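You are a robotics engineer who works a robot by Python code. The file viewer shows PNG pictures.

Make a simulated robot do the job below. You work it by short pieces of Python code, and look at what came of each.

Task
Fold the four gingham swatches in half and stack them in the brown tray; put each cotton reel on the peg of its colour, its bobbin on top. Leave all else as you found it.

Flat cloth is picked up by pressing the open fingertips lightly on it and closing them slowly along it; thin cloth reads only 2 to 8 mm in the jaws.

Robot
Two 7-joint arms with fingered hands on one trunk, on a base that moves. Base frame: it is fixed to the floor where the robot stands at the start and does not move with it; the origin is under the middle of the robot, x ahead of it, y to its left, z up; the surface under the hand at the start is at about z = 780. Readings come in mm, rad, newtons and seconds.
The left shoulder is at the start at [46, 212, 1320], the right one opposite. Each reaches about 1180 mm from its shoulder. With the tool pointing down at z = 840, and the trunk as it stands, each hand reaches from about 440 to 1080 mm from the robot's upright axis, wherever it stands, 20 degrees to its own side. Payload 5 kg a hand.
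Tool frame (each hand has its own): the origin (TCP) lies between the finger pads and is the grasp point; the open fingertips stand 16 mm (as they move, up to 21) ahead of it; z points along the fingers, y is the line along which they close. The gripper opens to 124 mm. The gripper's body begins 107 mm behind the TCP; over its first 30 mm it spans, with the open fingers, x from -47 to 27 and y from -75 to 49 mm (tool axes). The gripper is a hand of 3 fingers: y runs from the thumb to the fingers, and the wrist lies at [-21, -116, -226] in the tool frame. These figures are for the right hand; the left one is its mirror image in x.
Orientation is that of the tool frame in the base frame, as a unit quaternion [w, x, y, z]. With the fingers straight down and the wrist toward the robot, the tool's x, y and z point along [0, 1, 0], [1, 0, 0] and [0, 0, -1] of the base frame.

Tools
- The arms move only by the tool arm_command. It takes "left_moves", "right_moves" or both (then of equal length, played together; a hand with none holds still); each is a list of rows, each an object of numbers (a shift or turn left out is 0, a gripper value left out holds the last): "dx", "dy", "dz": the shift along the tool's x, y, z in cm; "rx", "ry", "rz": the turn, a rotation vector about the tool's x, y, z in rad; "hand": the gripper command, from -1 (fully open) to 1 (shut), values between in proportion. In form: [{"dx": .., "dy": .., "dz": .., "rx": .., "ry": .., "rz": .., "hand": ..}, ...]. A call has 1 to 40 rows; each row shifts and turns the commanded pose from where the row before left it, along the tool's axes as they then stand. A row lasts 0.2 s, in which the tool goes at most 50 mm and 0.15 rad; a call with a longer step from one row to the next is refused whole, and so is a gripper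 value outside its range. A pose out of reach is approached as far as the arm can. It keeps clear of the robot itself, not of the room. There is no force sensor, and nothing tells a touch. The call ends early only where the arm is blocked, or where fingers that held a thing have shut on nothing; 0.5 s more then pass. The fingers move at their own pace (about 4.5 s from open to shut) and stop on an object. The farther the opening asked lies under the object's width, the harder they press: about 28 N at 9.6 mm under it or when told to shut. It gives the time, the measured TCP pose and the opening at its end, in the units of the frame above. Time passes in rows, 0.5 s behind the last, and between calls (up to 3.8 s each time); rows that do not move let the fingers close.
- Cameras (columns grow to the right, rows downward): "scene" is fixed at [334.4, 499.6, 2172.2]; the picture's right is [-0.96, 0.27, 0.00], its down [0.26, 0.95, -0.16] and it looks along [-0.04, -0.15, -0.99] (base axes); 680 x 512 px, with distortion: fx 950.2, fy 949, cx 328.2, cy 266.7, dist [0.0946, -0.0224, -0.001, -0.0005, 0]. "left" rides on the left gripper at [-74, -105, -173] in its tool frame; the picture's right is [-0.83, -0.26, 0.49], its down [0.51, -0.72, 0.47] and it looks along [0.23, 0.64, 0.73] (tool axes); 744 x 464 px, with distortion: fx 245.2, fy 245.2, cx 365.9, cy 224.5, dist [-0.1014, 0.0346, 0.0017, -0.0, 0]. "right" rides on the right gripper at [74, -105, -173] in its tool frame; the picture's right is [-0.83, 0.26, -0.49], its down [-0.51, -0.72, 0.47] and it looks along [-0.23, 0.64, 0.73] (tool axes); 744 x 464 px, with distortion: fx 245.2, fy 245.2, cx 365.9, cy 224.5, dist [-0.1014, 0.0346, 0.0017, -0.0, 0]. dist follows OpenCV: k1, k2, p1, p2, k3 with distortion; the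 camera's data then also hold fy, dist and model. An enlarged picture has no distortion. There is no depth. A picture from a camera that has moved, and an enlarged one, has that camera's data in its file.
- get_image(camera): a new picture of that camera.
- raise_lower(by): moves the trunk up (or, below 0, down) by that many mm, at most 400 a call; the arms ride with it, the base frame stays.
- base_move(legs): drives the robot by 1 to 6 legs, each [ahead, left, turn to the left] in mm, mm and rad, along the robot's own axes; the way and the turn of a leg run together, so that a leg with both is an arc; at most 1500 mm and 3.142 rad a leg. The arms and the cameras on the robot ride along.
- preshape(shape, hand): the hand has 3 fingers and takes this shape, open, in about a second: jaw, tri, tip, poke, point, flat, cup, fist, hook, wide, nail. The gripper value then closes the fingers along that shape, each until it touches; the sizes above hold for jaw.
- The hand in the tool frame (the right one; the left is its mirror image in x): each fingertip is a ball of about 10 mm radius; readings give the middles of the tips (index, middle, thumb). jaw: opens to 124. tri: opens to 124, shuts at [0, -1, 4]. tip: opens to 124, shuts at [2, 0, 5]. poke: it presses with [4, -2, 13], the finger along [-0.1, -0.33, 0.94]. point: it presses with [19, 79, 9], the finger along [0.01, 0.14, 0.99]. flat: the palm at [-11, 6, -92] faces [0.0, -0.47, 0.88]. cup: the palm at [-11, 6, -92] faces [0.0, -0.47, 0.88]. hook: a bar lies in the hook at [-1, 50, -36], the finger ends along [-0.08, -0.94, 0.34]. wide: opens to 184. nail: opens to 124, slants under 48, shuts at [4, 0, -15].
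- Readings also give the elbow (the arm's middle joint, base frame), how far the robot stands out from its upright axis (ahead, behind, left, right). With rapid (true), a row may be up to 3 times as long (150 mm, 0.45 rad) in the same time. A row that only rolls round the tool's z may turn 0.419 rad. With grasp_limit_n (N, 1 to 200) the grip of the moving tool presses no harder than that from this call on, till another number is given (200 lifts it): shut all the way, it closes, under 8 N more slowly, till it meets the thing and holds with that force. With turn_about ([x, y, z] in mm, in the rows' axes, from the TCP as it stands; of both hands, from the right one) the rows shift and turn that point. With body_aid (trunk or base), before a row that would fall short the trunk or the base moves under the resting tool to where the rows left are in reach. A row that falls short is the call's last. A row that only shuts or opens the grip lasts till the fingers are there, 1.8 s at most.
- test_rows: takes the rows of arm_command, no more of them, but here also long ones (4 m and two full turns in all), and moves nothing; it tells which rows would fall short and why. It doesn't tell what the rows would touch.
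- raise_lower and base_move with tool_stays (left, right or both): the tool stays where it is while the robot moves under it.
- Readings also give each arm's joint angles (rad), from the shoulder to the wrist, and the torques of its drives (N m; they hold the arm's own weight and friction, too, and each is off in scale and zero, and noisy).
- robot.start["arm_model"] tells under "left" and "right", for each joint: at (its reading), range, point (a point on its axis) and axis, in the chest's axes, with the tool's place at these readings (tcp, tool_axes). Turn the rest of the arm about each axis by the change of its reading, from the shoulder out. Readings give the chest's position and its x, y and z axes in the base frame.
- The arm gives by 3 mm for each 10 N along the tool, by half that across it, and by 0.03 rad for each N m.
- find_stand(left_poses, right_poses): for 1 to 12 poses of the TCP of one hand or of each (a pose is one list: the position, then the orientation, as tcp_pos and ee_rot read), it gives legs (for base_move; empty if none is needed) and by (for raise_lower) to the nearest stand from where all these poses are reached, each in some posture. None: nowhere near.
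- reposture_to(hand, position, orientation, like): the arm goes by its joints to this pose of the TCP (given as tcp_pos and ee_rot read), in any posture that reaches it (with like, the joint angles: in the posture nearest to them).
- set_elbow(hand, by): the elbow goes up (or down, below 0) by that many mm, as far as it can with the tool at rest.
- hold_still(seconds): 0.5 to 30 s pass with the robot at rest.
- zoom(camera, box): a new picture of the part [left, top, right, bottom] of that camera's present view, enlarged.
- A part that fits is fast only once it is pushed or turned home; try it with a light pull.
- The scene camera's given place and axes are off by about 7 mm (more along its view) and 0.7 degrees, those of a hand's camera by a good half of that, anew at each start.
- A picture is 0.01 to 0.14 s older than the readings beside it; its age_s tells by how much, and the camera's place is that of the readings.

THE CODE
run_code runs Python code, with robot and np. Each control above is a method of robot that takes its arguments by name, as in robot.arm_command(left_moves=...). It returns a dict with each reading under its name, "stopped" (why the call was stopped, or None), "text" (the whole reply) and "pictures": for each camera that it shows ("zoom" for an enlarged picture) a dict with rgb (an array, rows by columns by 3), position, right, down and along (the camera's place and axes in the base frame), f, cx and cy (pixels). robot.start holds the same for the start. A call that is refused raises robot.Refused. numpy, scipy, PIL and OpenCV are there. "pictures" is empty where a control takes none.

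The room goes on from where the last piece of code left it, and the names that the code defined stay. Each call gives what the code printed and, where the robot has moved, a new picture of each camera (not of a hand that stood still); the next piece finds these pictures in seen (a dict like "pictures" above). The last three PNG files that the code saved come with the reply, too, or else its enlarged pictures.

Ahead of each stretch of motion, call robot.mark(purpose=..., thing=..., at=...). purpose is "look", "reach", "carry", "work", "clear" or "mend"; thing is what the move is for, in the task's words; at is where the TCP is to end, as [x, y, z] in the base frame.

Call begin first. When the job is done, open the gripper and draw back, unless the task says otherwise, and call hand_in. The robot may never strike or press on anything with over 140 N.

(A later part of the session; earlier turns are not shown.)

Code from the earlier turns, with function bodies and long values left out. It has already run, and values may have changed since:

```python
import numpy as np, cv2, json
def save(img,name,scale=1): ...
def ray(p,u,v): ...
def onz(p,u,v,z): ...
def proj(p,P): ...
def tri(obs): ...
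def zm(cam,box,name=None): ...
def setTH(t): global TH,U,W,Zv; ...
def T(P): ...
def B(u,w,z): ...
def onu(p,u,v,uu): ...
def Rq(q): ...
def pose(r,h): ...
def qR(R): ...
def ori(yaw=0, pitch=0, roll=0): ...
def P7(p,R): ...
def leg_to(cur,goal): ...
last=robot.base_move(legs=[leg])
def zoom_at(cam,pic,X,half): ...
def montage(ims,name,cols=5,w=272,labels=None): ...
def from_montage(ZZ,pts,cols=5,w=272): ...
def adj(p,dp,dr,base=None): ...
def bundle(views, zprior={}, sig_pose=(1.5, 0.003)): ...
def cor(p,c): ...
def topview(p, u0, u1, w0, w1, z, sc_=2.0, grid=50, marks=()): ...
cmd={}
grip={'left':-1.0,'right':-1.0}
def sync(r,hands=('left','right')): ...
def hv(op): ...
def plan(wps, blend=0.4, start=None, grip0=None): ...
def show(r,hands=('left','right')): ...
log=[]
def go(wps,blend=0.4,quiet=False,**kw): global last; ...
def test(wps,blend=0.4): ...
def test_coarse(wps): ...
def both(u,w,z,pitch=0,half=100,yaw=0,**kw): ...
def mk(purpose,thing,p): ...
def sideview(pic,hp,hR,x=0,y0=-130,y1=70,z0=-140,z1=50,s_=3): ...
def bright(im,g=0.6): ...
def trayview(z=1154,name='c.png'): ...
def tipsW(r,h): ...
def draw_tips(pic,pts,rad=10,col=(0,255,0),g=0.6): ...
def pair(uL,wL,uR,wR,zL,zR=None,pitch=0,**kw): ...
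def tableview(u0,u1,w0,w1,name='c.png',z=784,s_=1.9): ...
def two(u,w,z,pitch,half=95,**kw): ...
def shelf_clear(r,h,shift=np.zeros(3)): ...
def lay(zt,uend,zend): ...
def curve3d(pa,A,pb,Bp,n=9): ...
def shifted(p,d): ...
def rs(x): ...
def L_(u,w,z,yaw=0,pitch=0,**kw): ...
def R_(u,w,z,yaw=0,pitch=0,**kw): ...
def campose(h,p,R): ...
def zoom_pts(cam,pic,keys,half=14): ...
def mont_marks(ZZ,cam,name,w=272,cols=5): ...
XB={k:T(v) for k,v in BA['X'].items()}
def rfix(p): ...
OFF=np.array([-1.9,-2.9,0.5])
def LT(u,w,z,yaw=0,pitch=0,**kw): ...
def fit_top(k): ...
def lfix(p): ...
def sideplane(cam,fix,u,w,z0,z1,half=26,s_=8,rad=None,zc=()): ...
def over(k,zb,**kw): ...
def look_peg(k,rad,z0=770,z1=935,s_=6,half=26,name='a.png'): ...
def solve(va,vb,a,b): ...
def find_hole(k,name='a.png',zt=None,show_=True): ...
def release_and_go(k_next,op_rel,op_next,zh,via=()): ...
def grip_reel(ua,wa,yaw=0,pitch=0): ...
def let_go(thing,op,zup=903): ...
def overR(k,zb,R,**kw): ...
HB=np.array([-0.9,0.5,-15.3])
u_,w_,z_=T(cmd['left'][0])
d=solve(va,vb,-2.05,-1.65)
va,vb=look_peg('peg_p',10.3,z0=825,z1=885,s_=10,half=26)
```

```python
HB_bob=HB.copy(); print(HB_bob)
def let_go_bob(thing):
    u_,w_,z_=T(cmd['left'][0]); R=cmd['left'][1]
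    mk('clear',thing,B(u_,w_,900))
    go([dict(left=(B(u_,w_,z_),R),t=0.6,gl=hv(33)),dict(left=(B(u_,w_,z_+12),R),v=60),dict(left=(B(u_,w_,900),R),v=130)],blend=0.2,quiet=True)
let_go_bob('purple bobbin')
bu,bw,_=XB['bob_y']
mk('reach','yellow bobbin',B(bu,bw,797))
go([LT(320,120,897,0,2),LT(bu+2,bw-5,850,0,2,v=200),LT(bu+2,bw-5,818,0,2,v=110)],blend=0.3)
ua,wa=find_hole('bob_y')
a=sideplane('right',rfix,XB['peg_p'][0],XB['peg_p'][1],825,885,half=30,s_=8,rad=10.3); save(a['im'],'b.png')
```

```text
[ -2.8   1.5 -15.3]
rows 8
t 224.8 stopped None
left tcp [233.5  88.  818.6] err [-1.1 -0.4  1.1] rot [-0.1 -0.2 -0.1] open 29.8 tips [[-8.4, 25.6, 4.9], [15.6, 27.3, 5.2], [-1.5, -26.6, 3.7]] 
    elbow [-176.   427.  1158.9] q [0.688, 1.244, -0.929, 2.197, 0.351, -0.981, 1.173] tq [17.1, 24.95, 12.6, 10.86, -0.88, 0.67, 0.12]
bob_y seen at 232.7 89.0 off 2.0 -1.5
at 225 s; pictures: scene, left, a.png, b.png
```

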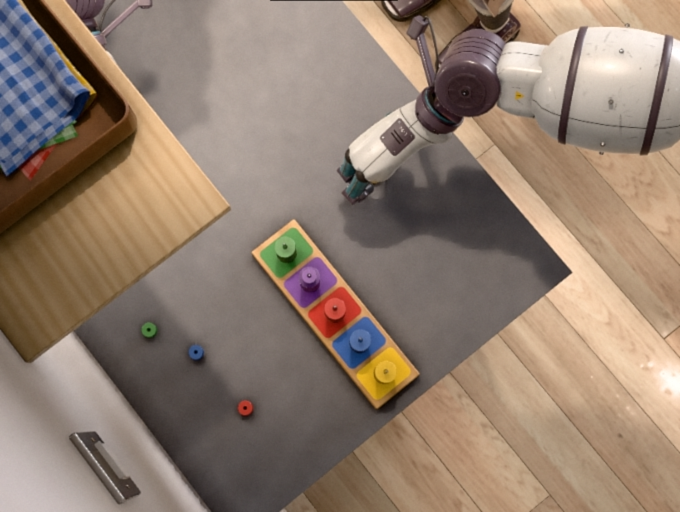

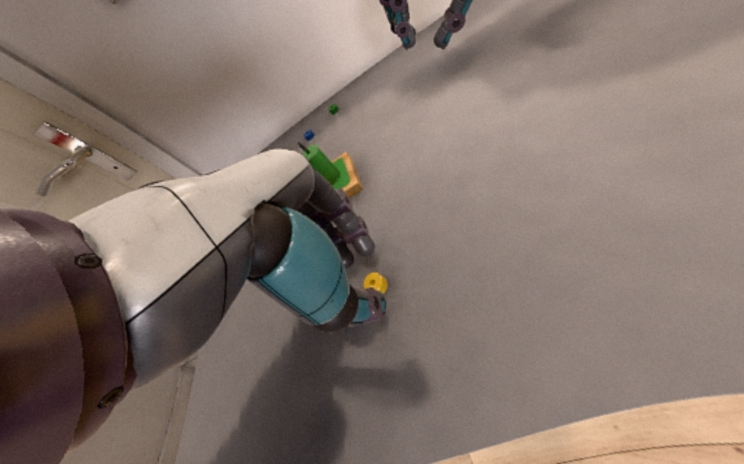

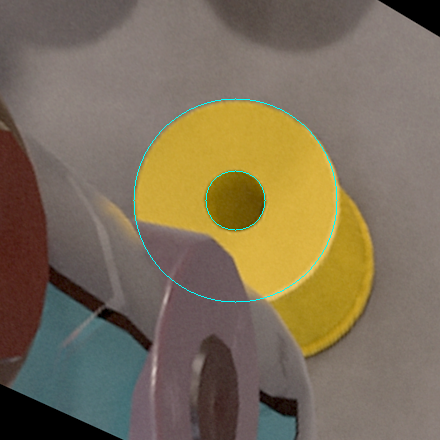

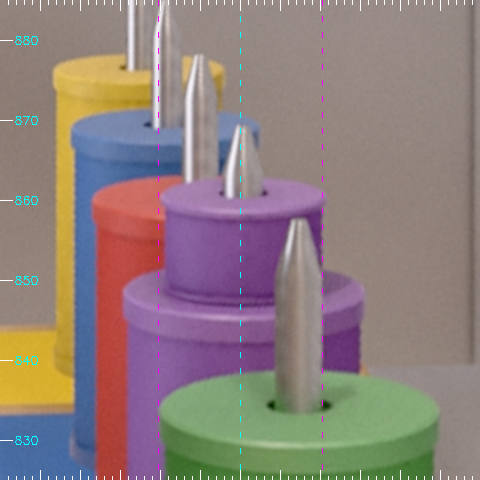

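```python
def grip_bob(k,ua,wa,z=797):
    go([LT(ua+0.5,wa-3.3,z,0,2,v=45)],blend=0.15)
    go([dict(gl=1.0,t=0.2)],blend=0.02,grasp_limit_n=8)
    save(bright(zm('left',[335,235,400,315])['rgb'],0.75),'b.png')
grip_bob('bob_y',ua+0.4,wa+0.3)
a=sideplane('right',rfix,XB['bob_y'][0],XB['bob_y'][1],770,830,half=40,s_=8,rad=10.3); save(a['im'],'a.png')
```

```text
rows 4
t 226.0 stopped None
left tcp [234.5  89.  798.9] err [-1.   0.2  2.4] rot [-0.1 -0.2 -0.1] open 29.8 tips [[-8.4, 25.6, 4.9], [15.6, 27.3, 5.2], [-0.2, -27.2, 3.9]] 
    elbow [-174.6  423.2 1150.9] q [0.686, 1.225, -0.96, 2.161, 0.318, -0.955, 1.185] tq [16.65, 24.95, 12.35, 10.4, -0.46, 0.75, 0.16]
rows 1
t 227.4 stopped None
left tcp [234.8  89.1 798.5] err [-0.6  0.2  2. ] rot [-0.1 -0.2 -0.1] open 10.1 tips [[-9.1, 14.3, 4.9], [16.2, 15.4, 5.0], [-0.2, -15.9, 2.5]] 
    elbow [-174.6  423.2 1150.9] q [0.684, 1.225, -0.96, 2.161, 0.316, -0.955, 1.185] tq [16.23, 25.21, 12.86, 10.36, -0.59, 0.73, 0.2]
at 227 s; pictures: scene, left, b.png, a.png
```

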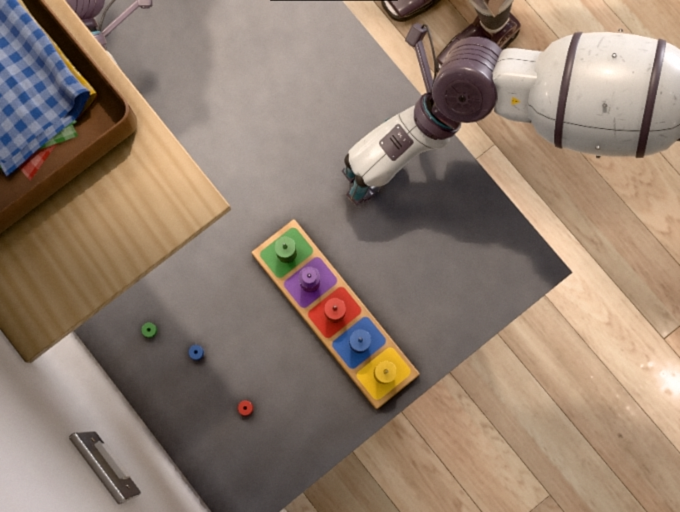

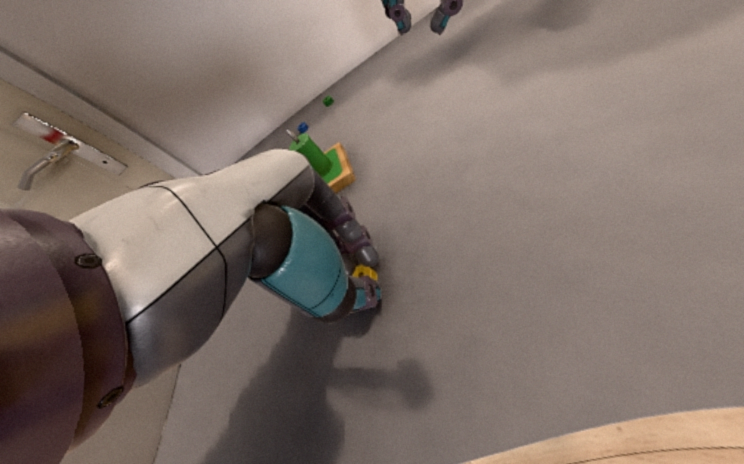

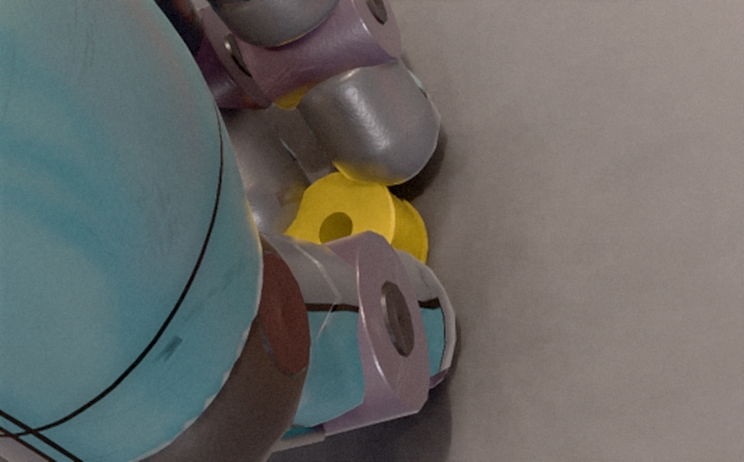

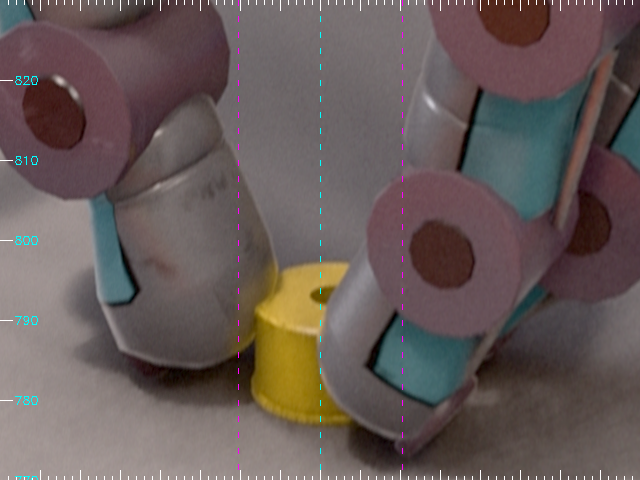

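```python
HB=HB_bob+np.array([0.5,0,0])
mk('carry','yellow bobbin',B(411,324,865))
u_,w_,z_=T(cmd['left'][0])
go([L_(u_,w_,812,0,2,v=45),L_(u_+50,w_+90,880,0,2,v=190),L_(370,300,905,0,2,v=190),over('peg_y',882,pitch=2,v=110),over('peg_y',873,pitch=2,v=45)],blend=0.3)
va,vb=look_peg('peg_y',10.3,z0=825,z1=900,s_=12,half=22)
```

```text
STOPPED clock: 229.8
left_tcp_pos: [216.9, 418.6, 904.4]
left_ee_rot: [0.012, 0.546, 0.838, 0.014]
left_opening: 0.0
left_shape: jaw
left_fingertips: [[-9.1, 7.4, 5.1], [16.0, 6.6, 4.0], [0.3, -7.2, 3.3]]
left_joint angles: [0.935, 1.356, -0.881, 1.772, 0.993, -0.74, 0.565]
left_joint torques: [21.45, 30.3, 16.72, 5.89, 0.04, 1.22, 0.04]
left_elbow: [-334.0, 338.0, 1228.1]
right_tcp_pos: [494.1, 93.2, 845.3]
right_ee_rot: [-0.005, -0.014, 0.965, 0.261]
right_opening: 23.9
right_shape: jaw
right_fingertips: [[7.7, 22.7, 5.2], [-16.4, 22.1, 4.0], [0.0, -23.3, 2.4]]
right_joint angles: [1.691, 0.4, -2.011, 1.274, 0.469, 0.278, 0.942]
right_joint torques: [40.59, 1.48, 21.72, 0.48, 0.62, 0.9, 0.59]
right_elbow: [400.0, -478.1, 1214.1]
left joints allow a turn about the tool's z of: [3.142, -2.618]
trunk travel left (down, up): [-506.0, 57.0]
robot x, y, heading: [-191.9, -337.3, 0.407]
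stands out: [850.0, 260.0, 750.0, 460.0]
chest position: [-167.5, -323.4, 1326.5]
chest axes: [[0.8692, 0.3776, -0.3192], [-0.3986, 0.9171, -0.0002], [0.2926, 0.1274, 0.9477]]
stopped in row 11 (left hand): the held thing left the tool; the commanded pose is now the measured one
rows 14
t 229.8 stopped stopped in row 11 (left hand): the held thing left the tool; the commanded pose is now the measured one
left tcp [367.9 294.8 904.4] err [0. 0. 0.] rot [0. 0. 0.] open 0.0 tips [[-9.1, 7.4, 5.1], [16.0, 6.6, 4.0], [0.3, -7.2, 3.3]] 
    elbow [-168.4  444.3 1228.1] q [0.935, 1.356, -0.881, 1.772, 0.993, -0.74, 0.565] tq [21.45, 30.3, 16.72, 5.89, 0.04, 1.22, 0.04]
e [0.56, -0.83] [1.0, -0.08]
at 230 s; pictures: scene, left, a.png
```

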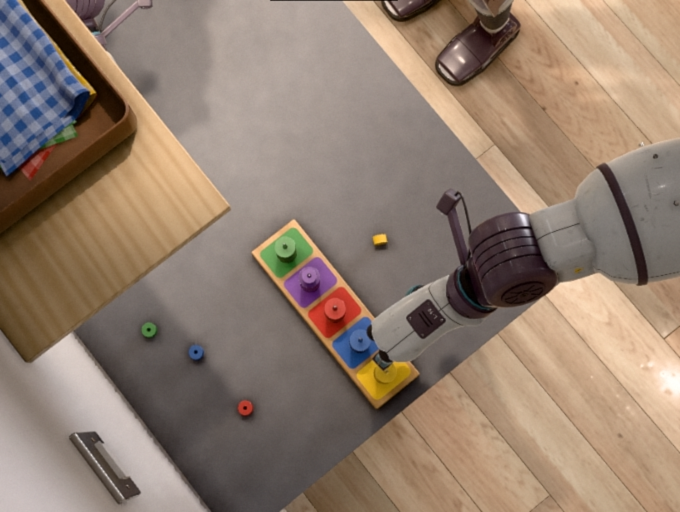

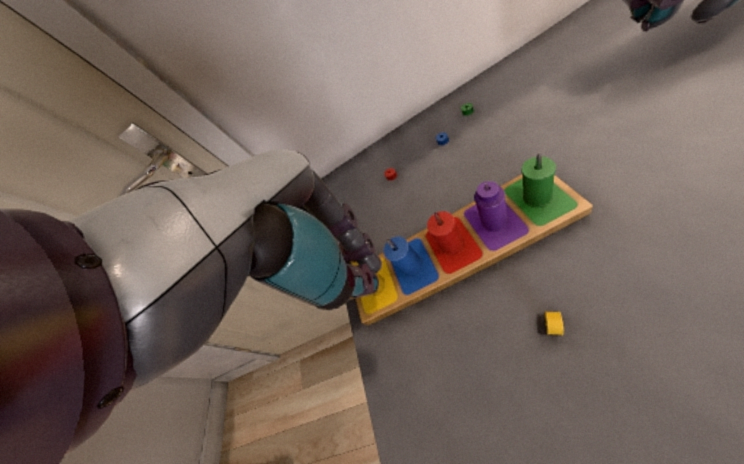

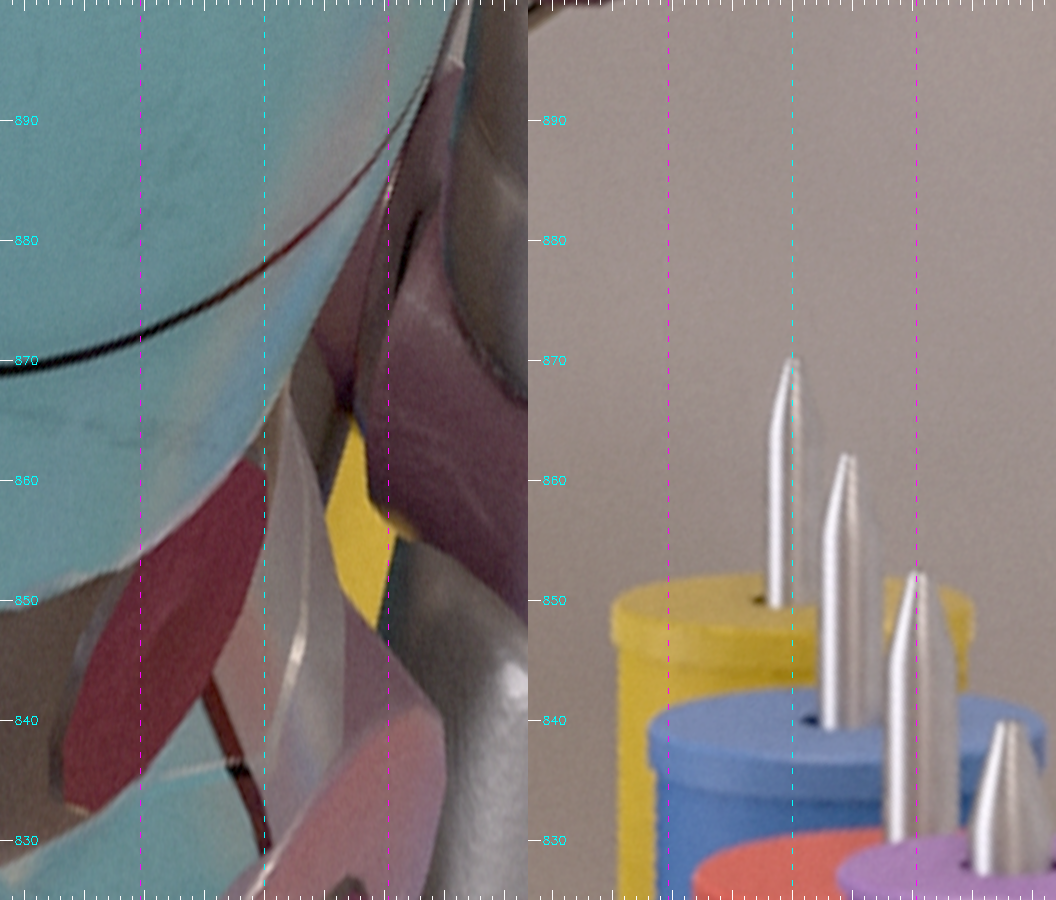

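```python
print(cmd, grip)
print({k:v for k,v in last.items() if k not in ('pictures','text')})
ps=robot.get_image(camera='scene')['pictures']['scene']
pl=robot.get_image(camera='left')['pictures']['left']
from PIL import Image
Image.fromarray(ps['rgb']).save('s.png'); Image.fromarray(pl['rgb']).save('l.png')
z=robot.zoom(camera='scene',box=[350,215,410,265])['pictures']['zoom']
Image.fromarray(z['rgb']).save('z.png')
```

```text
{'left': (array([216.9, 418.6, 904.4]), array([[-0.4,  0.9,  0. ],
       [ 0.9,  0.4,  0. ],
       [-0. ,  0. , -1. ]])), 'right': (array([494.6,  93.4, 845. ]), array([[-1. , -0. , -0. ],
       [-0. ,  0.9,  0.5],
       [-0. ,  0.5, -0.9]]))} {'left': 1.0, 'right': 0.6129032258064516}
{'stopped': 'stopped in row 11 (left hand): the held thing left the tool; the commanded pose is now the measured one', 'clock': 229.8, 'left_tcp_pos': [216.9, 418.6, 904.4], 'left_ee_rot': [0.012, 0.546, 0.838, 0.014], 'left_opening': 0.0, 'left_shape': 'jaw', 'left_fingertips': [[-9.1, 7.4, 5.1], [16.0, 6.6, 4.0], [0.3, -7.2, 3.3]], 'left_joint angles': [0.935, 1.356, -0.881, 1.772, 0.993, -0.74, 0.565], 'left_joint torques': [21.45, 30.3, 16.72, 5.89, 0.04, 1.22, 0.04], 'left_elbow': [-334.0, 338.0, 1228.1], 'right_tcp_pos': [494.1, 93.2, 845.3], 'right_ee_rot': [-0.005, -0.014, 0.965, 0.261], 'right_opening': 23.9, 'right_shape': 'jaw', 'right_fingertips': [[7.7, 22.7, 5.2], [-16.4, 22.1, 4.0], [0.0, -23.3, 2.4]], 'right_joint angles': [1.691, 0.4, -2.011, 1.274, 0.469, 0.278, 0.942], 'right_joint torques': [40.59, 1.48, 21.72, 0.48, 0.62, 0.9, 0.59], 'right_elbow': [400.0, -478.1, 1214.1], "left joints allow a turn about the tool's z of": [3.142, -2.618], 'trunk travel left (down, up)': [-506.0, 57.0], 'robot x, y, heading': [-191.9, -337.3, 0.407], 'stands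 out': [850.0, 260.0, 750.0, 460.0], 'chest position': [-167.5, -323.4, 1326.5], 'chest axes': [[0.8692, 0.3776, -0.3192], [-0.3986, 0.9171, -0.0002], [0.2926, 0.1274, 0.9477]], 'stopped in row 11 (left hand)': 'the held thing left the tool; the commanded pose is now the measured one'}
at 230 s; pictures: s.png, l.png, z.png
```

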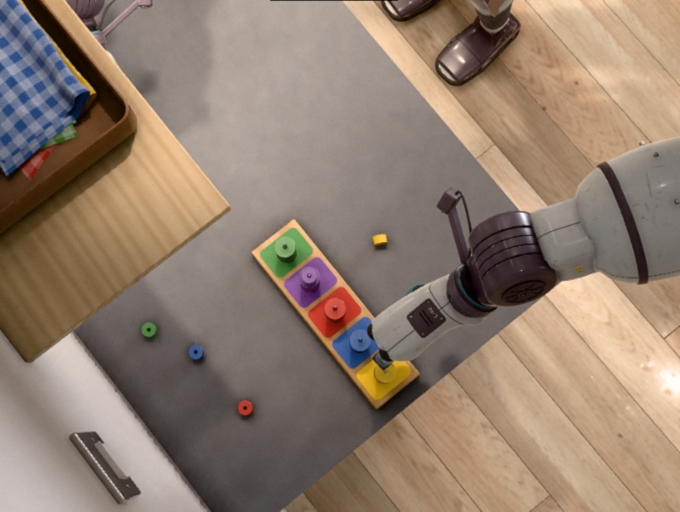

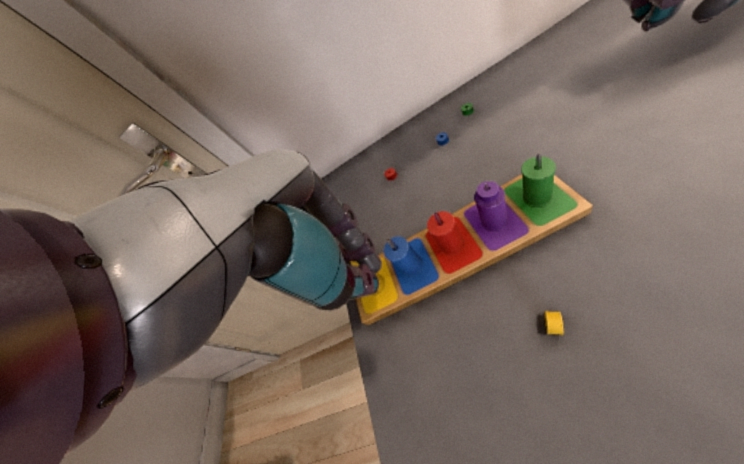

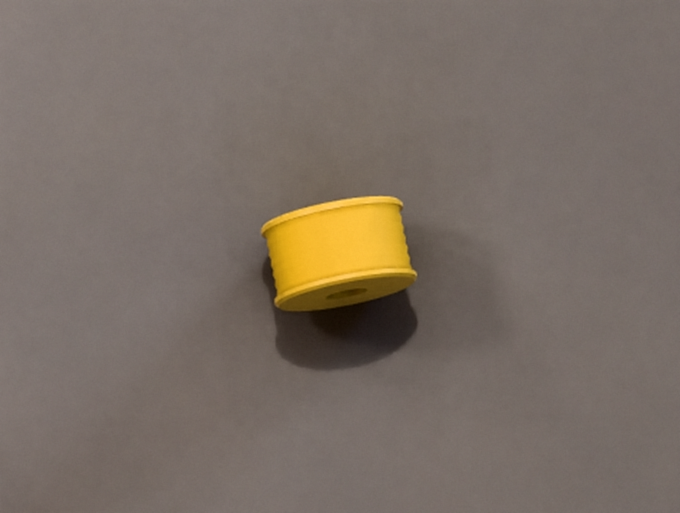

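```python
ps=cor(robot.get_image(camera='scene')['pictures']['scene'],'scene')
X=onz(ps,380,240,792.3); print(T(X))
zs=cor(zm('scene',[355,220,405,258]),'scene')
u,w,_=T(X)
im1=topview(zs,u-25,u+25,w-25,w+25,792.3,10,grid=10)
pl=robot.get_image(camera='left')['pictures']['left']
zl=lfix(zoom_at('left',lfix(pl),X,30))
im2=topview(zl,u-25,u+25,w-25,w+25,792.3,10,grid=10)
save(np.hstack([im1,im2]),'a.png'); save(zl['rgb'],'b.png')
print(T(lfix(pl)['position']),T(ps['position']))
```

```text
[287.8 171.8 792.3]
[ 253.7  220.2 1074.5] [ 508.4  319.8 2169. ]
at 230 s; pictures: a.png, b.png
```

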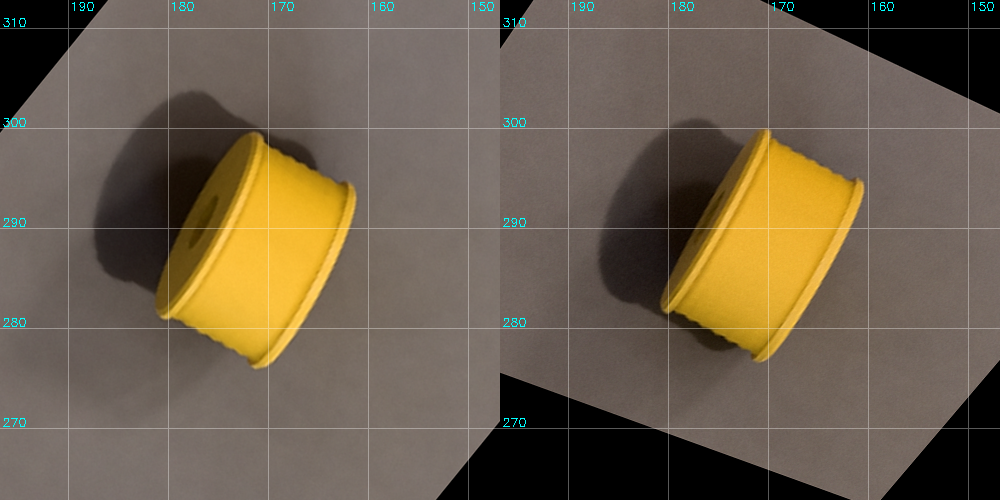

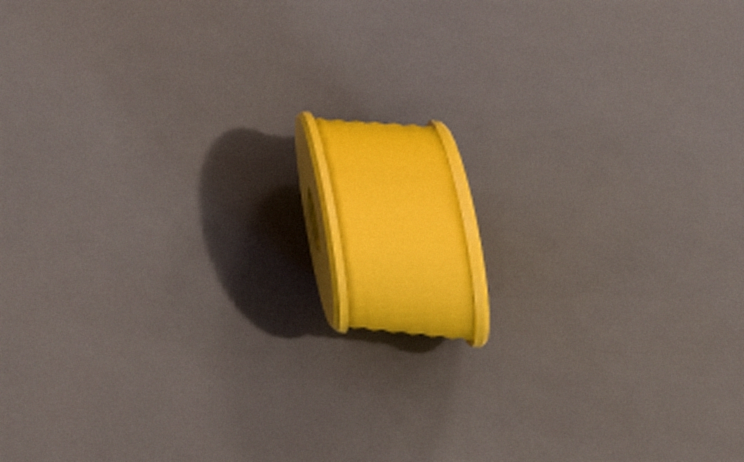

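```python
for r in log[-16:]:
    p,R=pose(r,'left'); t=T(tipsW(r,'left'))
    print(r['clock'],T(p).round(1),'op',r['left_opening'],r['left_fingertips'],'tipz',t[:,2].round(1), r['stopped'])
print(robot.start.keys())
import os; print([f for f in os.listdir('.') if f.endswith('png')])
```

```text
199.4 [524.7  77.6 814.6] op 48.6 [[-7.5, 35.5, 4.5], [16.2, 34.1, 4.6], [0.1, -35.5, 4.2]] tipz [810.3 810.1 810.3] None
201.3 [524.8  77.8 814.7] op 23.0 [[-8.2, 21.7, 4.9], [15.5, 20.3, 4.6], [-1.3, -21.1, 2.9]] tipz [809.9 810.1 811.7] None
204.5 [410.8 323.4 907.1] op 21.1 [[-7.8, 20.6, 5.5], [14.7, 19.0, 5.2], [-0.7, -21.4, 3.8]] tipz [901.7 901.9 903.2] None
206.9 [409.2 324.6 830.6] op 21.3 [[-7.8, 20.6, 5.5], [14.7, 19.0, 5.2], [-0.7, -21.4, 3.8]] tipz [825.2 825.5 826.7] None
209.8 [408.8 324.8 905.3] op 36.9 [[-9.2, 28.3, 4.5], [16.4, 29.8, 5.4], [0.1, -30.4, 3.6]] tipz [900.9 900.  901.6] None
211.8 [306.2 227.1 819.5] op 33.2 [[-9.3, 25.4, 5.2], [15.8, 25.1, 5.7], [-0.7, -26.8, 3.4]] tipz [815.3 814.8 815.1] None
212.9 [307.5 226.4 799.5] op 33.2 [[-9.3, 25.4, 5.2], [15.8, 25.1, 5.7], [-0.7, -26.8, 3.4]] tipz [795.3 794.8 795.1] None
214.9 [307.4 226.2 799.3] op 9.7 [[-8.6, 14.5, 4.6], [14.2, 13.0, 5.3], [-0.8, -17.0, 4.0]] tipz [795.3 794.5 794.6] None
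217.6 [407.5 156.8 891.7] op 9.7 [[-8.6, 14.5, 4.6], [14.2, 13.0, 5.3], [-0.8, -17.0, 4.0]] tipz [887.7 886.9 887. ] None
218.5 [408.4 154.6 888.3] op 9.7 [[-8.6, 14.5, 4.6], [14.2, 13.0, 5.3], [-0.8, -17.0, 4.0]] tipz [884.3 883.5 883.6] None
219.9 [409.  155.3 867.3] op 8.7 [[-8.6, 14.5, 4.6], [16.7, 12.7, 5.8], [-1.0, -17.0, 3.6]] tipz [863.3 862.  863. ] None
222.8 [409.1 155.  901.8] op 29.6 [[-8.4, 25.6, 4.9], [15.6, 27.3, 5.2], [-0.1, -27.1, 3.9]] tipz [897.9 897.7 896.8] None
224.8 [233.5  88.  818.6] op 29.8 [[-8.4, 25.6, 4.9], [15.6, 27.3, 5.2], [-1.5, -26.6, 3.7]] tipz [814.7 814.4 813.9] None
226.0 [234.5  89.  798.9] op 29.8 [[-8.4, 25.6, 4.9], [15.6, 27.3, 5.2], [-0.2, -27.2, 3.9]] tipz [795.  794.7 793.9] None
227.4 [234.8  89.1 798.5] op 10.1 [[-9.1, 14.3, 4.9], [16.2, 15.4, 5.0], [-0.2, -15.9, 2.5]] tipz [794.2 794.1 795.4] None
229.8 [367.9 294.8 904.4] op 0.0 [[-9.1, 7.4, 5.1], [16.0, 6.6, 4.0], [0.3, -7.2, 3.3]] tipz [899.6 900.6 900.8] stopped in row 11 (left hand): the held thing left the tool; the commanded pose is now the measured one
dict_keys(['stopped', 'text', 'clock', 'left_tcp_pos', 'left_ee_rot', 'left_opening', 'left_shape', 'left_fingertips', 'left_joint angles', 'left_joint torques', 'left_elbow', 'right_tcp_pos', 'right_ee_rot', 'right_opening', 'right_shape', 'right_fingertips', 'right_joint angles', 'right_joint torques', 'right_elbow', 'trunk travel left (down, up)', 'robot x, y, heading', 'stands out', 'chest position', 'chest axes', 'pictures', 'arm_model'])
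['a.png', 'c.png', 's.png', 'z0.png', 'l0.png', 'l.png', 'z.png', 'scene0.png', 'r0.png', 'b.png']
at 230 s; pictures: none, as the robot has not moved
```

```python
save(bright(zm('left',[610,0,744,84])['rgb'],0.7),'a.png')
save(bright(zm('left',[300,215,420,310])['rgb'],0.7),'b.png')
pr=robot.get_image(camera='right')['pictures']['right']
save(bright(zm('right',[320,205,470,320])['rgb'],0.7),'c.png')
print(robot.start['text'][:3000])
```

```text
clock: 0.0
left_tcp_pos: [404.3, 613.6, 926.2]
left_ee_rot: [0.001, 0.707, 0.708, 0.003]
left_opening: 123.7
left_shape: jaw
left_fingertips: [[-8.6, 70.9, 3.7], [15.4, 70.7, 5.4], [-0.5, -71.9, 2.0]]
left_joint angles: [-0.319, 0.749, 0.82, 2.115, 1.079, -1.223, -0.113]
left_joint torques: [0.43, 26.12, 13.52, 11.04, 0.37, 1.37, 0.2]
left_elbow: [-133.8, 557.1, 1039.1]
right_tcp_pos: [501.8, 47.7, 916.6]
right_ee_rot: [-0.004, 0.706, 0.708, -0.002]
right_opening: 123.7
right_shape: jaw
right_fingertips: [[9.0, 71.5, 4.5], [-15.8, 72.5, 5.4], [0.0, -72.6, 2.4]]
right_joint angles: [1.489, 0.51, -1.641, 2.276, 0.497, -1.71, 1.714]
right_joint torques: [29.57, 1.07, 19.25, 7.24, -0.88, -0.37, 0.6]
right_elbow: [445.1, -414.0, 1145.9]
trunk travel left (down, up): [-506.0, 57.0]
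robot x, y, heading: [-2.9, 4.4, 0.004]
stands out: [600.0, 260.0, 700.0, 480.0]
chest position: [26.9, 0.1, 1326.8]
chest axes: [[0.948, 0.0, -0.3182], [0.0, 1.0, 0.0], [0.3182, 0.0, 0.948]]
at 230 s; pictures: a.png, b.png, c.png
```

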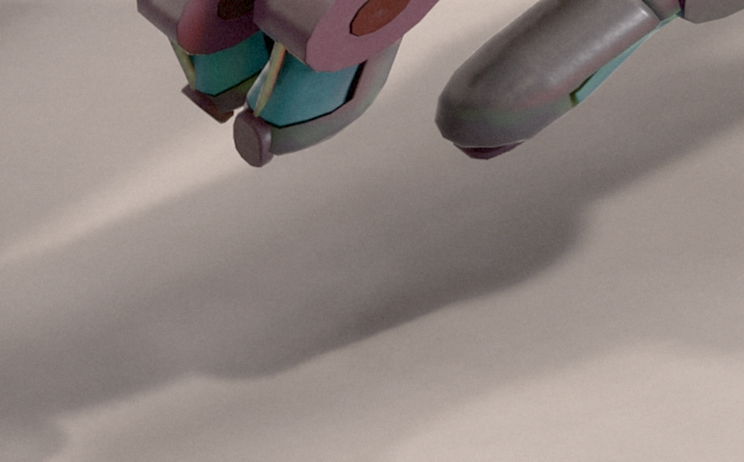

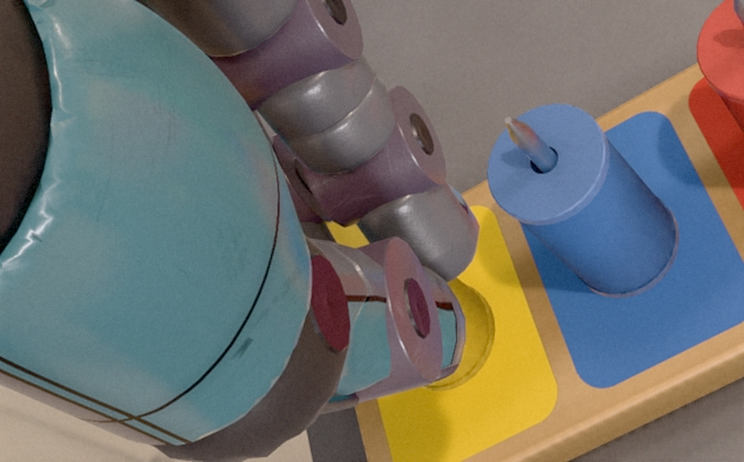

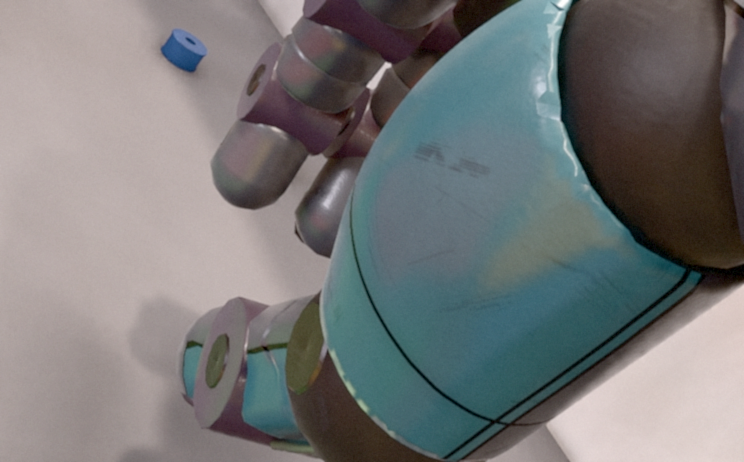

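```python
BY=np.array([288.3,171.0]); AX=np.array([0.485,0.875])
R29=ori(-29,0)
# index ball expected near tool (-4,+25): put it 24 mm before the bobbin along its axis
st=BY+24*AX
p=B(st[0],st[1],0)-R29@np.array([-4,25,0.]); p[2]=0
tp=T(p)[:2]-OFF[:2]; print(tp)
mk('mend','yellow bobbin',B(tp[0],tp[1],815))
last=robot.preshape(shape='nail',hand='left'); print(last['text'][:600])
grip['left']=-1.0
wps=[L_(318,250,895,-12,0,gl=hv(31),v=90),L_(tp[0],tp[1],815,-29,0,v=45)]
test(wps)
```

```text
[281.9 210.5]
clock: 231.1
left_tcp_pos: [216.7, 418.5, 905.1]
left_ee_rot: [0.012, 0.545, 0.838, 0.015]
left_opening: 118.8
left_shape: nail
left_fingertips: [[-1.1, 69.2, 4.4], [13.5, -5.9, -53.9], [0.1, -68.7, 3.3]]
left_joint angles: [0.934, 1.356, -0.88, 1.773, 0.99, -0.74, 0.569]
left_joint torques: [21.1, 29.32, 17.11, 4.68, -0.14, 1.34, 0.2]
left_elbow: [-334.0, 338.0, 1228.1]
right_tcp_pos: [494.1, 92.9, 845.9]
right_ee_rot: [-0.005, -0.014, 0.965, 0.261]
right_opening: 24.1
right_shape: jaw
right_fingertips: [[7.7, 22.7, 5.2], [-16.4, 22.1, 4.0], [0.0, -23.3, 2.4]]
right_joint angles: [1.691, 0.4,
rows 17
every row is in reach
left fingertips at the last pose, as now bent (base frame): [[241.0, 299.0, 811.0], [168.0, 320.0, 868.0], [104.0, 312.0, 812.0]]
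at 231 s; pictures: scene, left
```

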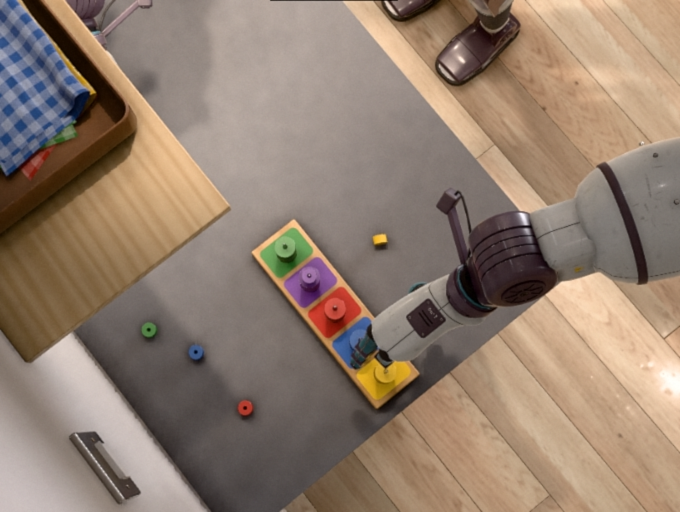

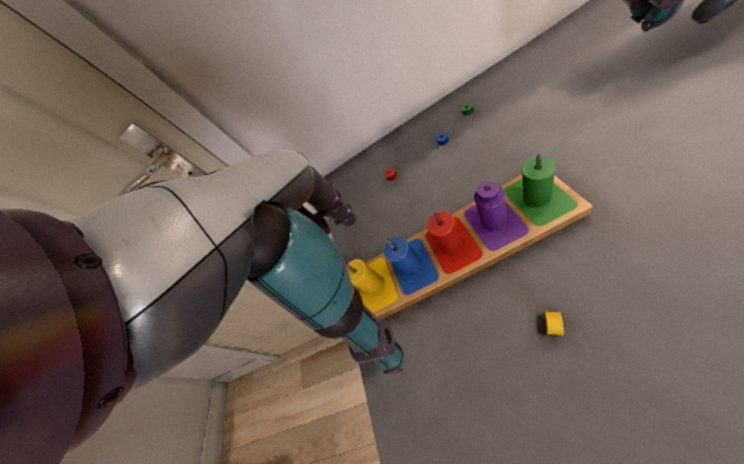

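```python
go(wps,blend=0.4)
print(last['left_opening'],last['left_fingertips']); print(T(tipsW(last,'left')).round(1))
pr=robot.get_image(camera='right')['pictures']['right']
save(bright(zoom_at('right',rfix(pr),B(tp[0],tp[1],815),60)['rgb'],0.7),'a.png')
save(bright(zm('left',[320,205,460,330])['rgb'],0.7),'b.png')
```

```text
rows 17
t 234.9 stopped None
left tcp [281.5 210.3 815.8] err [-0.4 -0.2  0.8] rot [ 0.3 -0.  -0. ] open 31.4 tips [[-3.9, 25.0, -15.0], [12.4, -4.1, -56.5], [-3.3, -27.4, -16.0]] 
    elbow [-182.3  444.8 1218. ] q [0.824, 1.365, -0.976, 1.848, 1.258, -0.541, -0.024] tq [18.7, 29.66, 14.99, 5.89, 0.22, 1.19, 0.1]
31.4 [[-3.9, 25.0, -15.0], [12.4, -4.1, -56.5], [-3.3, -27.4, -16.0]]
[[301.5 194.7 830.7]
 [283.9 222.9 872.4]
 [256.  220.6 831.8]]
at 235 s; pictures: scene, left, a.png, b.png
```

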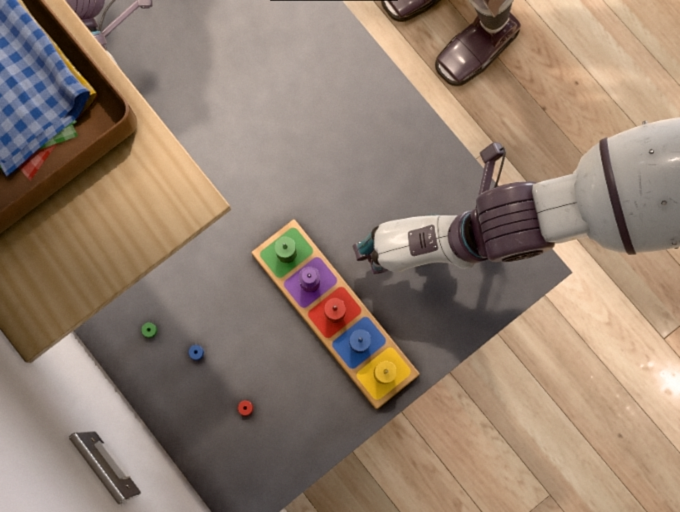

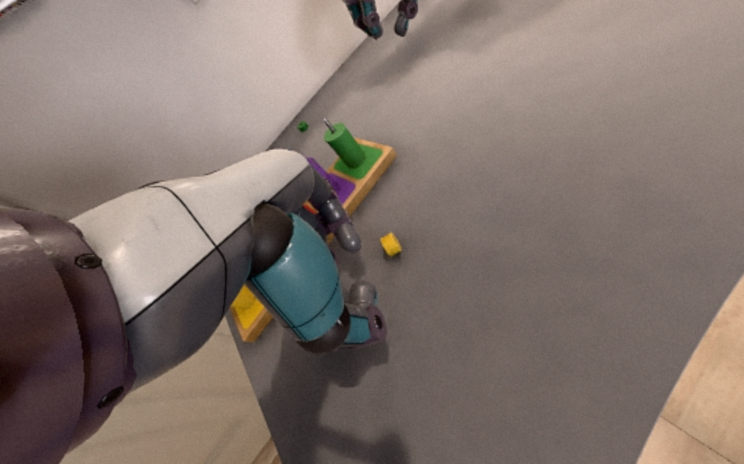

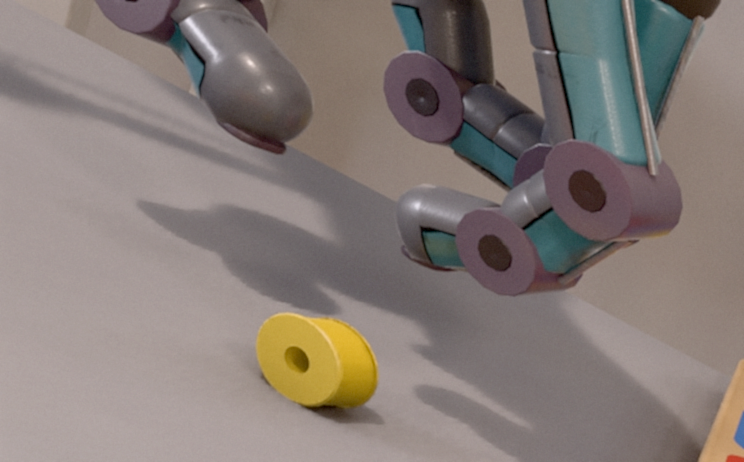

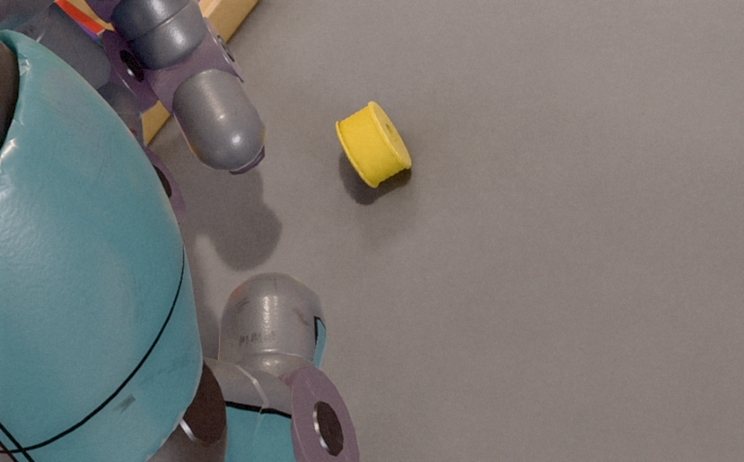

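```python
c_=BY-15.65*AX
PC=np.array([-1.2,-3.6])   # pinch middle from the TCP at yaw 0 (u,w)
hov=c_-PC-OFF[:2]
mk('mend','yellow bobbin',B(hov[0],hov[1],805))
def at_s(s,z,**kw):
    q=tp-(s+24)*AX; return L_(q[0],q[1],z,-29,0,**kw)
wps=[at_s(-24,786,v=60),at_s(-15.35,786.5,v=25),at_s(-0.5,793,v=25),at_s(4,805,v=40),L_(hov[0],hov[1],805,0,0,v=60)]
go(wps,blend=0.15)
pr=robot.get_image(camera='right')['pictures']['right']
save(bright(zoom_at('right',rfix(pr),B(c_[0],c_[1],805),50)['rgb'],0.7),'a.png')
save(bright(zm('left',[320,205,460,330])['rgb'],0.7),'b.png')
```

```text
rows 14
t 238.2 stopped None
left tcp [283.7 164.1 805.8] err [-0.1  0.3  0.8] rot [-0.1 -0.1  0.1] open 31.4 tips [[-3.9, 25.0, -15.0], [12.4, -4.1, -56.5], [-3.3, -27.4, -16.0]] 
    elbow [-175.9  430.  1168.8] q [0.707, 1.262, -0.869, 2.004, 0.553, -0.843, 0.972] tq [18.56, 27.53, 14.45, 8.71, -0.38, 0.98, -0.08]
at 238 s; pictures: scene, left, a.png, b.png
```

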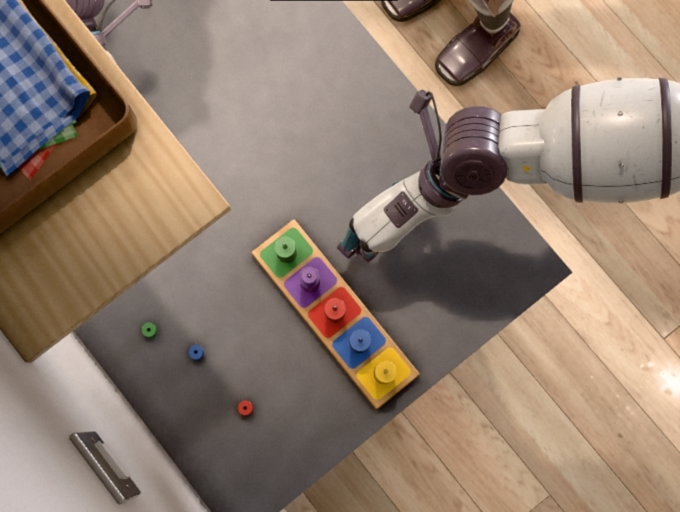

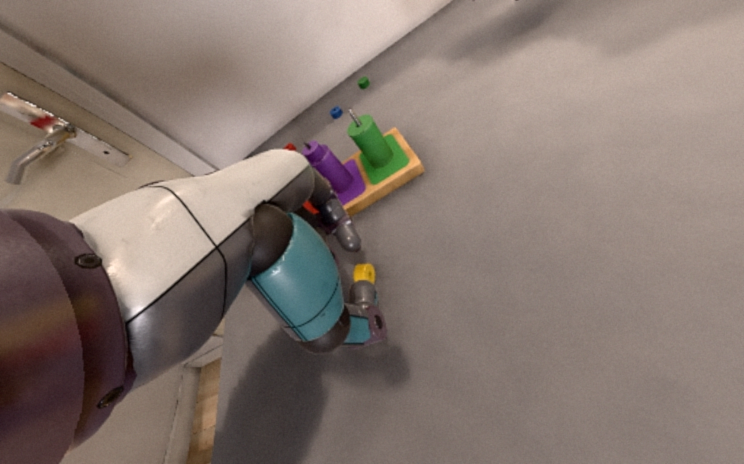

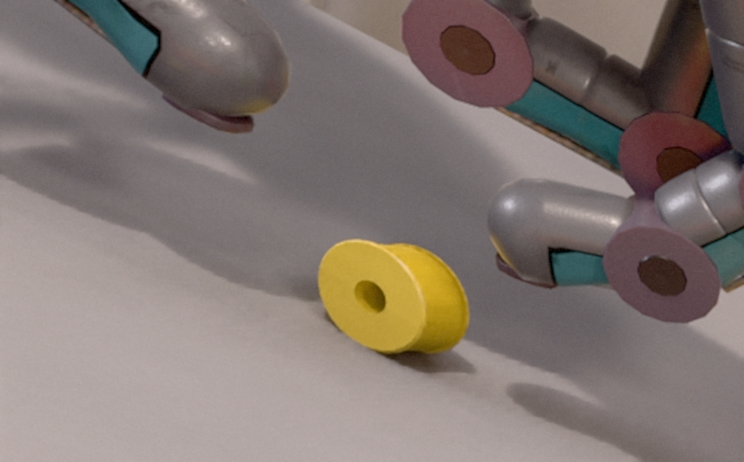

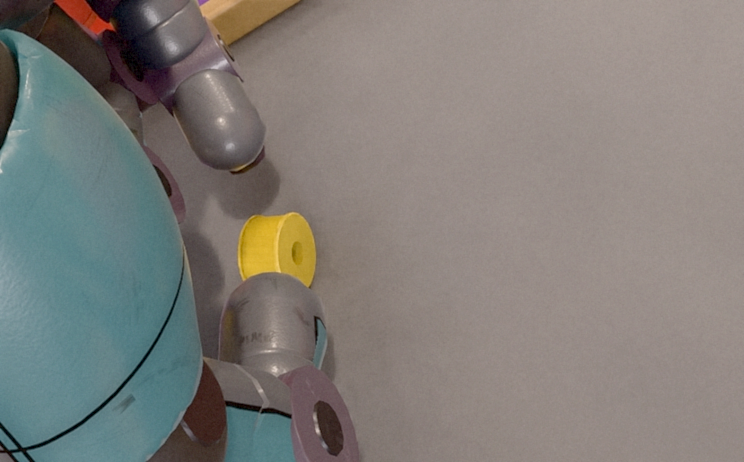

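```python
pl=robot.get_image(camera='left')['pictures']['left']; pr=robot.get_image(camera='right')['pictures']['right']
zr=rfix(zoom_at('right',rfix(pr),B(c_[0],c_[1],805),50)); zl=lfix(zm('left',[320,205,460,330]))
print(zr['rgb'].shape,zl['rgb'].shape)
Xh,e=tri([(zr,370.5,296.5),(zl,297.5,252.5)]); print('hole on near face',T(Xh),e)
Xi,e=tri([(zr,529,220),(zl,229,134)]); print('index',T(Xi),e)
Xt,e=tri([(zr,232,62),(zl,272,322)]); print('thumb',T(Xt),e)
print(T(tipsW(last,'left')).round(1))
print(T(zr['position']),T(zl['position']))
u,w,_=T(Xh)
zl2=lfix(zoom_at('left',lfix(pl),Xh,26))
save(topview(zl2,u-22,u+22,w-22,w+22,792.3,10,grid=10),'a.png'); save(zl2['rgb'],'b.png')
```

```text
(462, 744, 3) (462, 744, 3)
hole on near face [283.5 159.9 791.9] [0.3, 0.3]
index [303.  155.6 822.2] [0.7, 0.7]
thumb [255.9 159.1 822. ] [0.8, 0.8]
[[308.7 160.3 820.8]
 [279.5 176.6 862.3]
 [256.3 160.8 821.8]]
[ 359.7 -250.   942.7] [176.   88.7 979.2]
at 238 s; pictures: a.png, b.png
```

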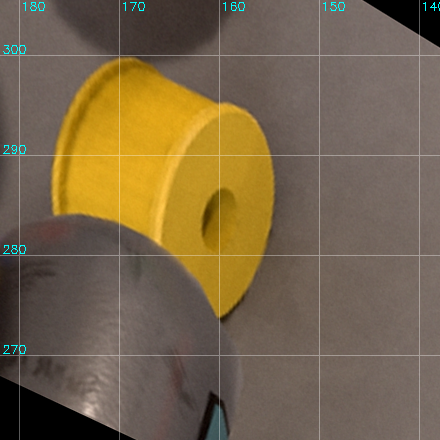

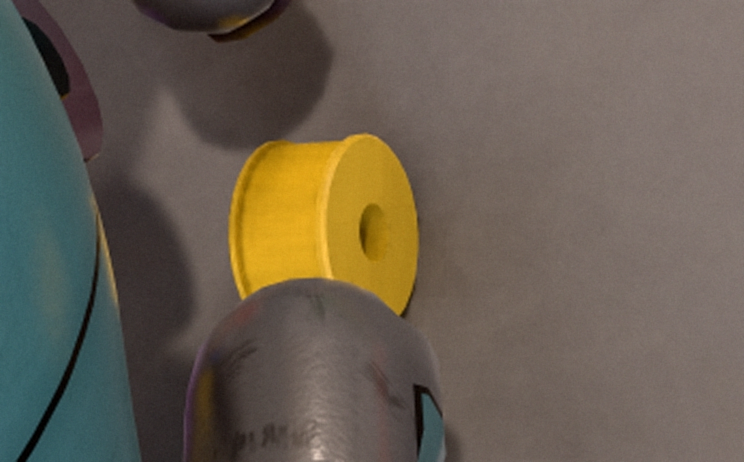

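```python
pc=np.array([-3.6,-1.2,-15.5])
def PN(c,R,**kw): return dict(left=(B(*(np.array(c,float)-OFF))-R@pc,R),**kw)
BY=np.array([285.7,164.8]); YW=-24.7
Rg=ori(YW,0,40)
for yw in (0,20):
    Rp=ori(yw,0,-50)
    wps=[PN([*BY,815],Rg),PN([*BY,793],Rg),PN([*BY,830],Rg),PN([330,250,890],ori(yw/2-12,0,-5)),PN([408.9,325.3,890],Rp),PN([408.9,325.3,860],Rp)]
    test(wps)
for j in robot.start['arm_model']['left']['joints'] if isinstance(robot.start['arm_model']['left'],dict) and 'joints' in robot.start['arm_model']['left'] else [robot.start['arm_model']['left']]: print(j)
```

```text
rows 23
every row is in reach
left fingertips at the last pose, as now bent (base frame): [[267.0, 476.0, 860.0], [223.0, 504.0, 874.0], [218.0, 456.0, 860.0]]
rows 24
every row is in reach
left fingertips at the last pose, as now bent (base frame): [[262.0, 484.0, 860.0], [211.0, 495.0, 874.0], [223.0, 449.0, 859.0]]
{'at': [-0.31922, 0.74857, 0.82065, 2.11534, 1.07949, -1.2233, -0.11275], 'range': [[-1.15192, 2.96706], [-0.40143, 2.56563], [-2.56563, 2.56563], [0.03491, 2.51327], [-2.86234, 2.86234], [-2.00713, 2.00713], [-3.00197, 3.00197]], 'point': [[20.0, 127.9, 0.0], [20.0, 211.7, 0.0], [-13.0, 309.4, -99.8], [-61.1, 556.6, -323.5], [60.7, 602.4, -257.9], [302.9, 634.2, -83.2], [348.4, 634.4, -114.1]], 'axis': [[0.0, -1.0, 0.0], [0.9495, 0.0, -0.3138], [0.2299, -0.6806, 0.6957], [0.5491, -0.4995, -0.6701], [-0.8064, -0.106, -0.5818], [0.0654, -0.9938, 0.0903], [-0.8272, -0.0034, 0.5619]], 'slides': [False, False, False, False, False, False, False], 'tcp': [485.2, 613.8, -259.4], 'tool_axes': [[-0.0023, 1.0, 0.0027], [0.9466, 0.0013, 0.3225], [0.3225, 0.0033, -0.9466]]}
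at 238 s; pictures: scene
```

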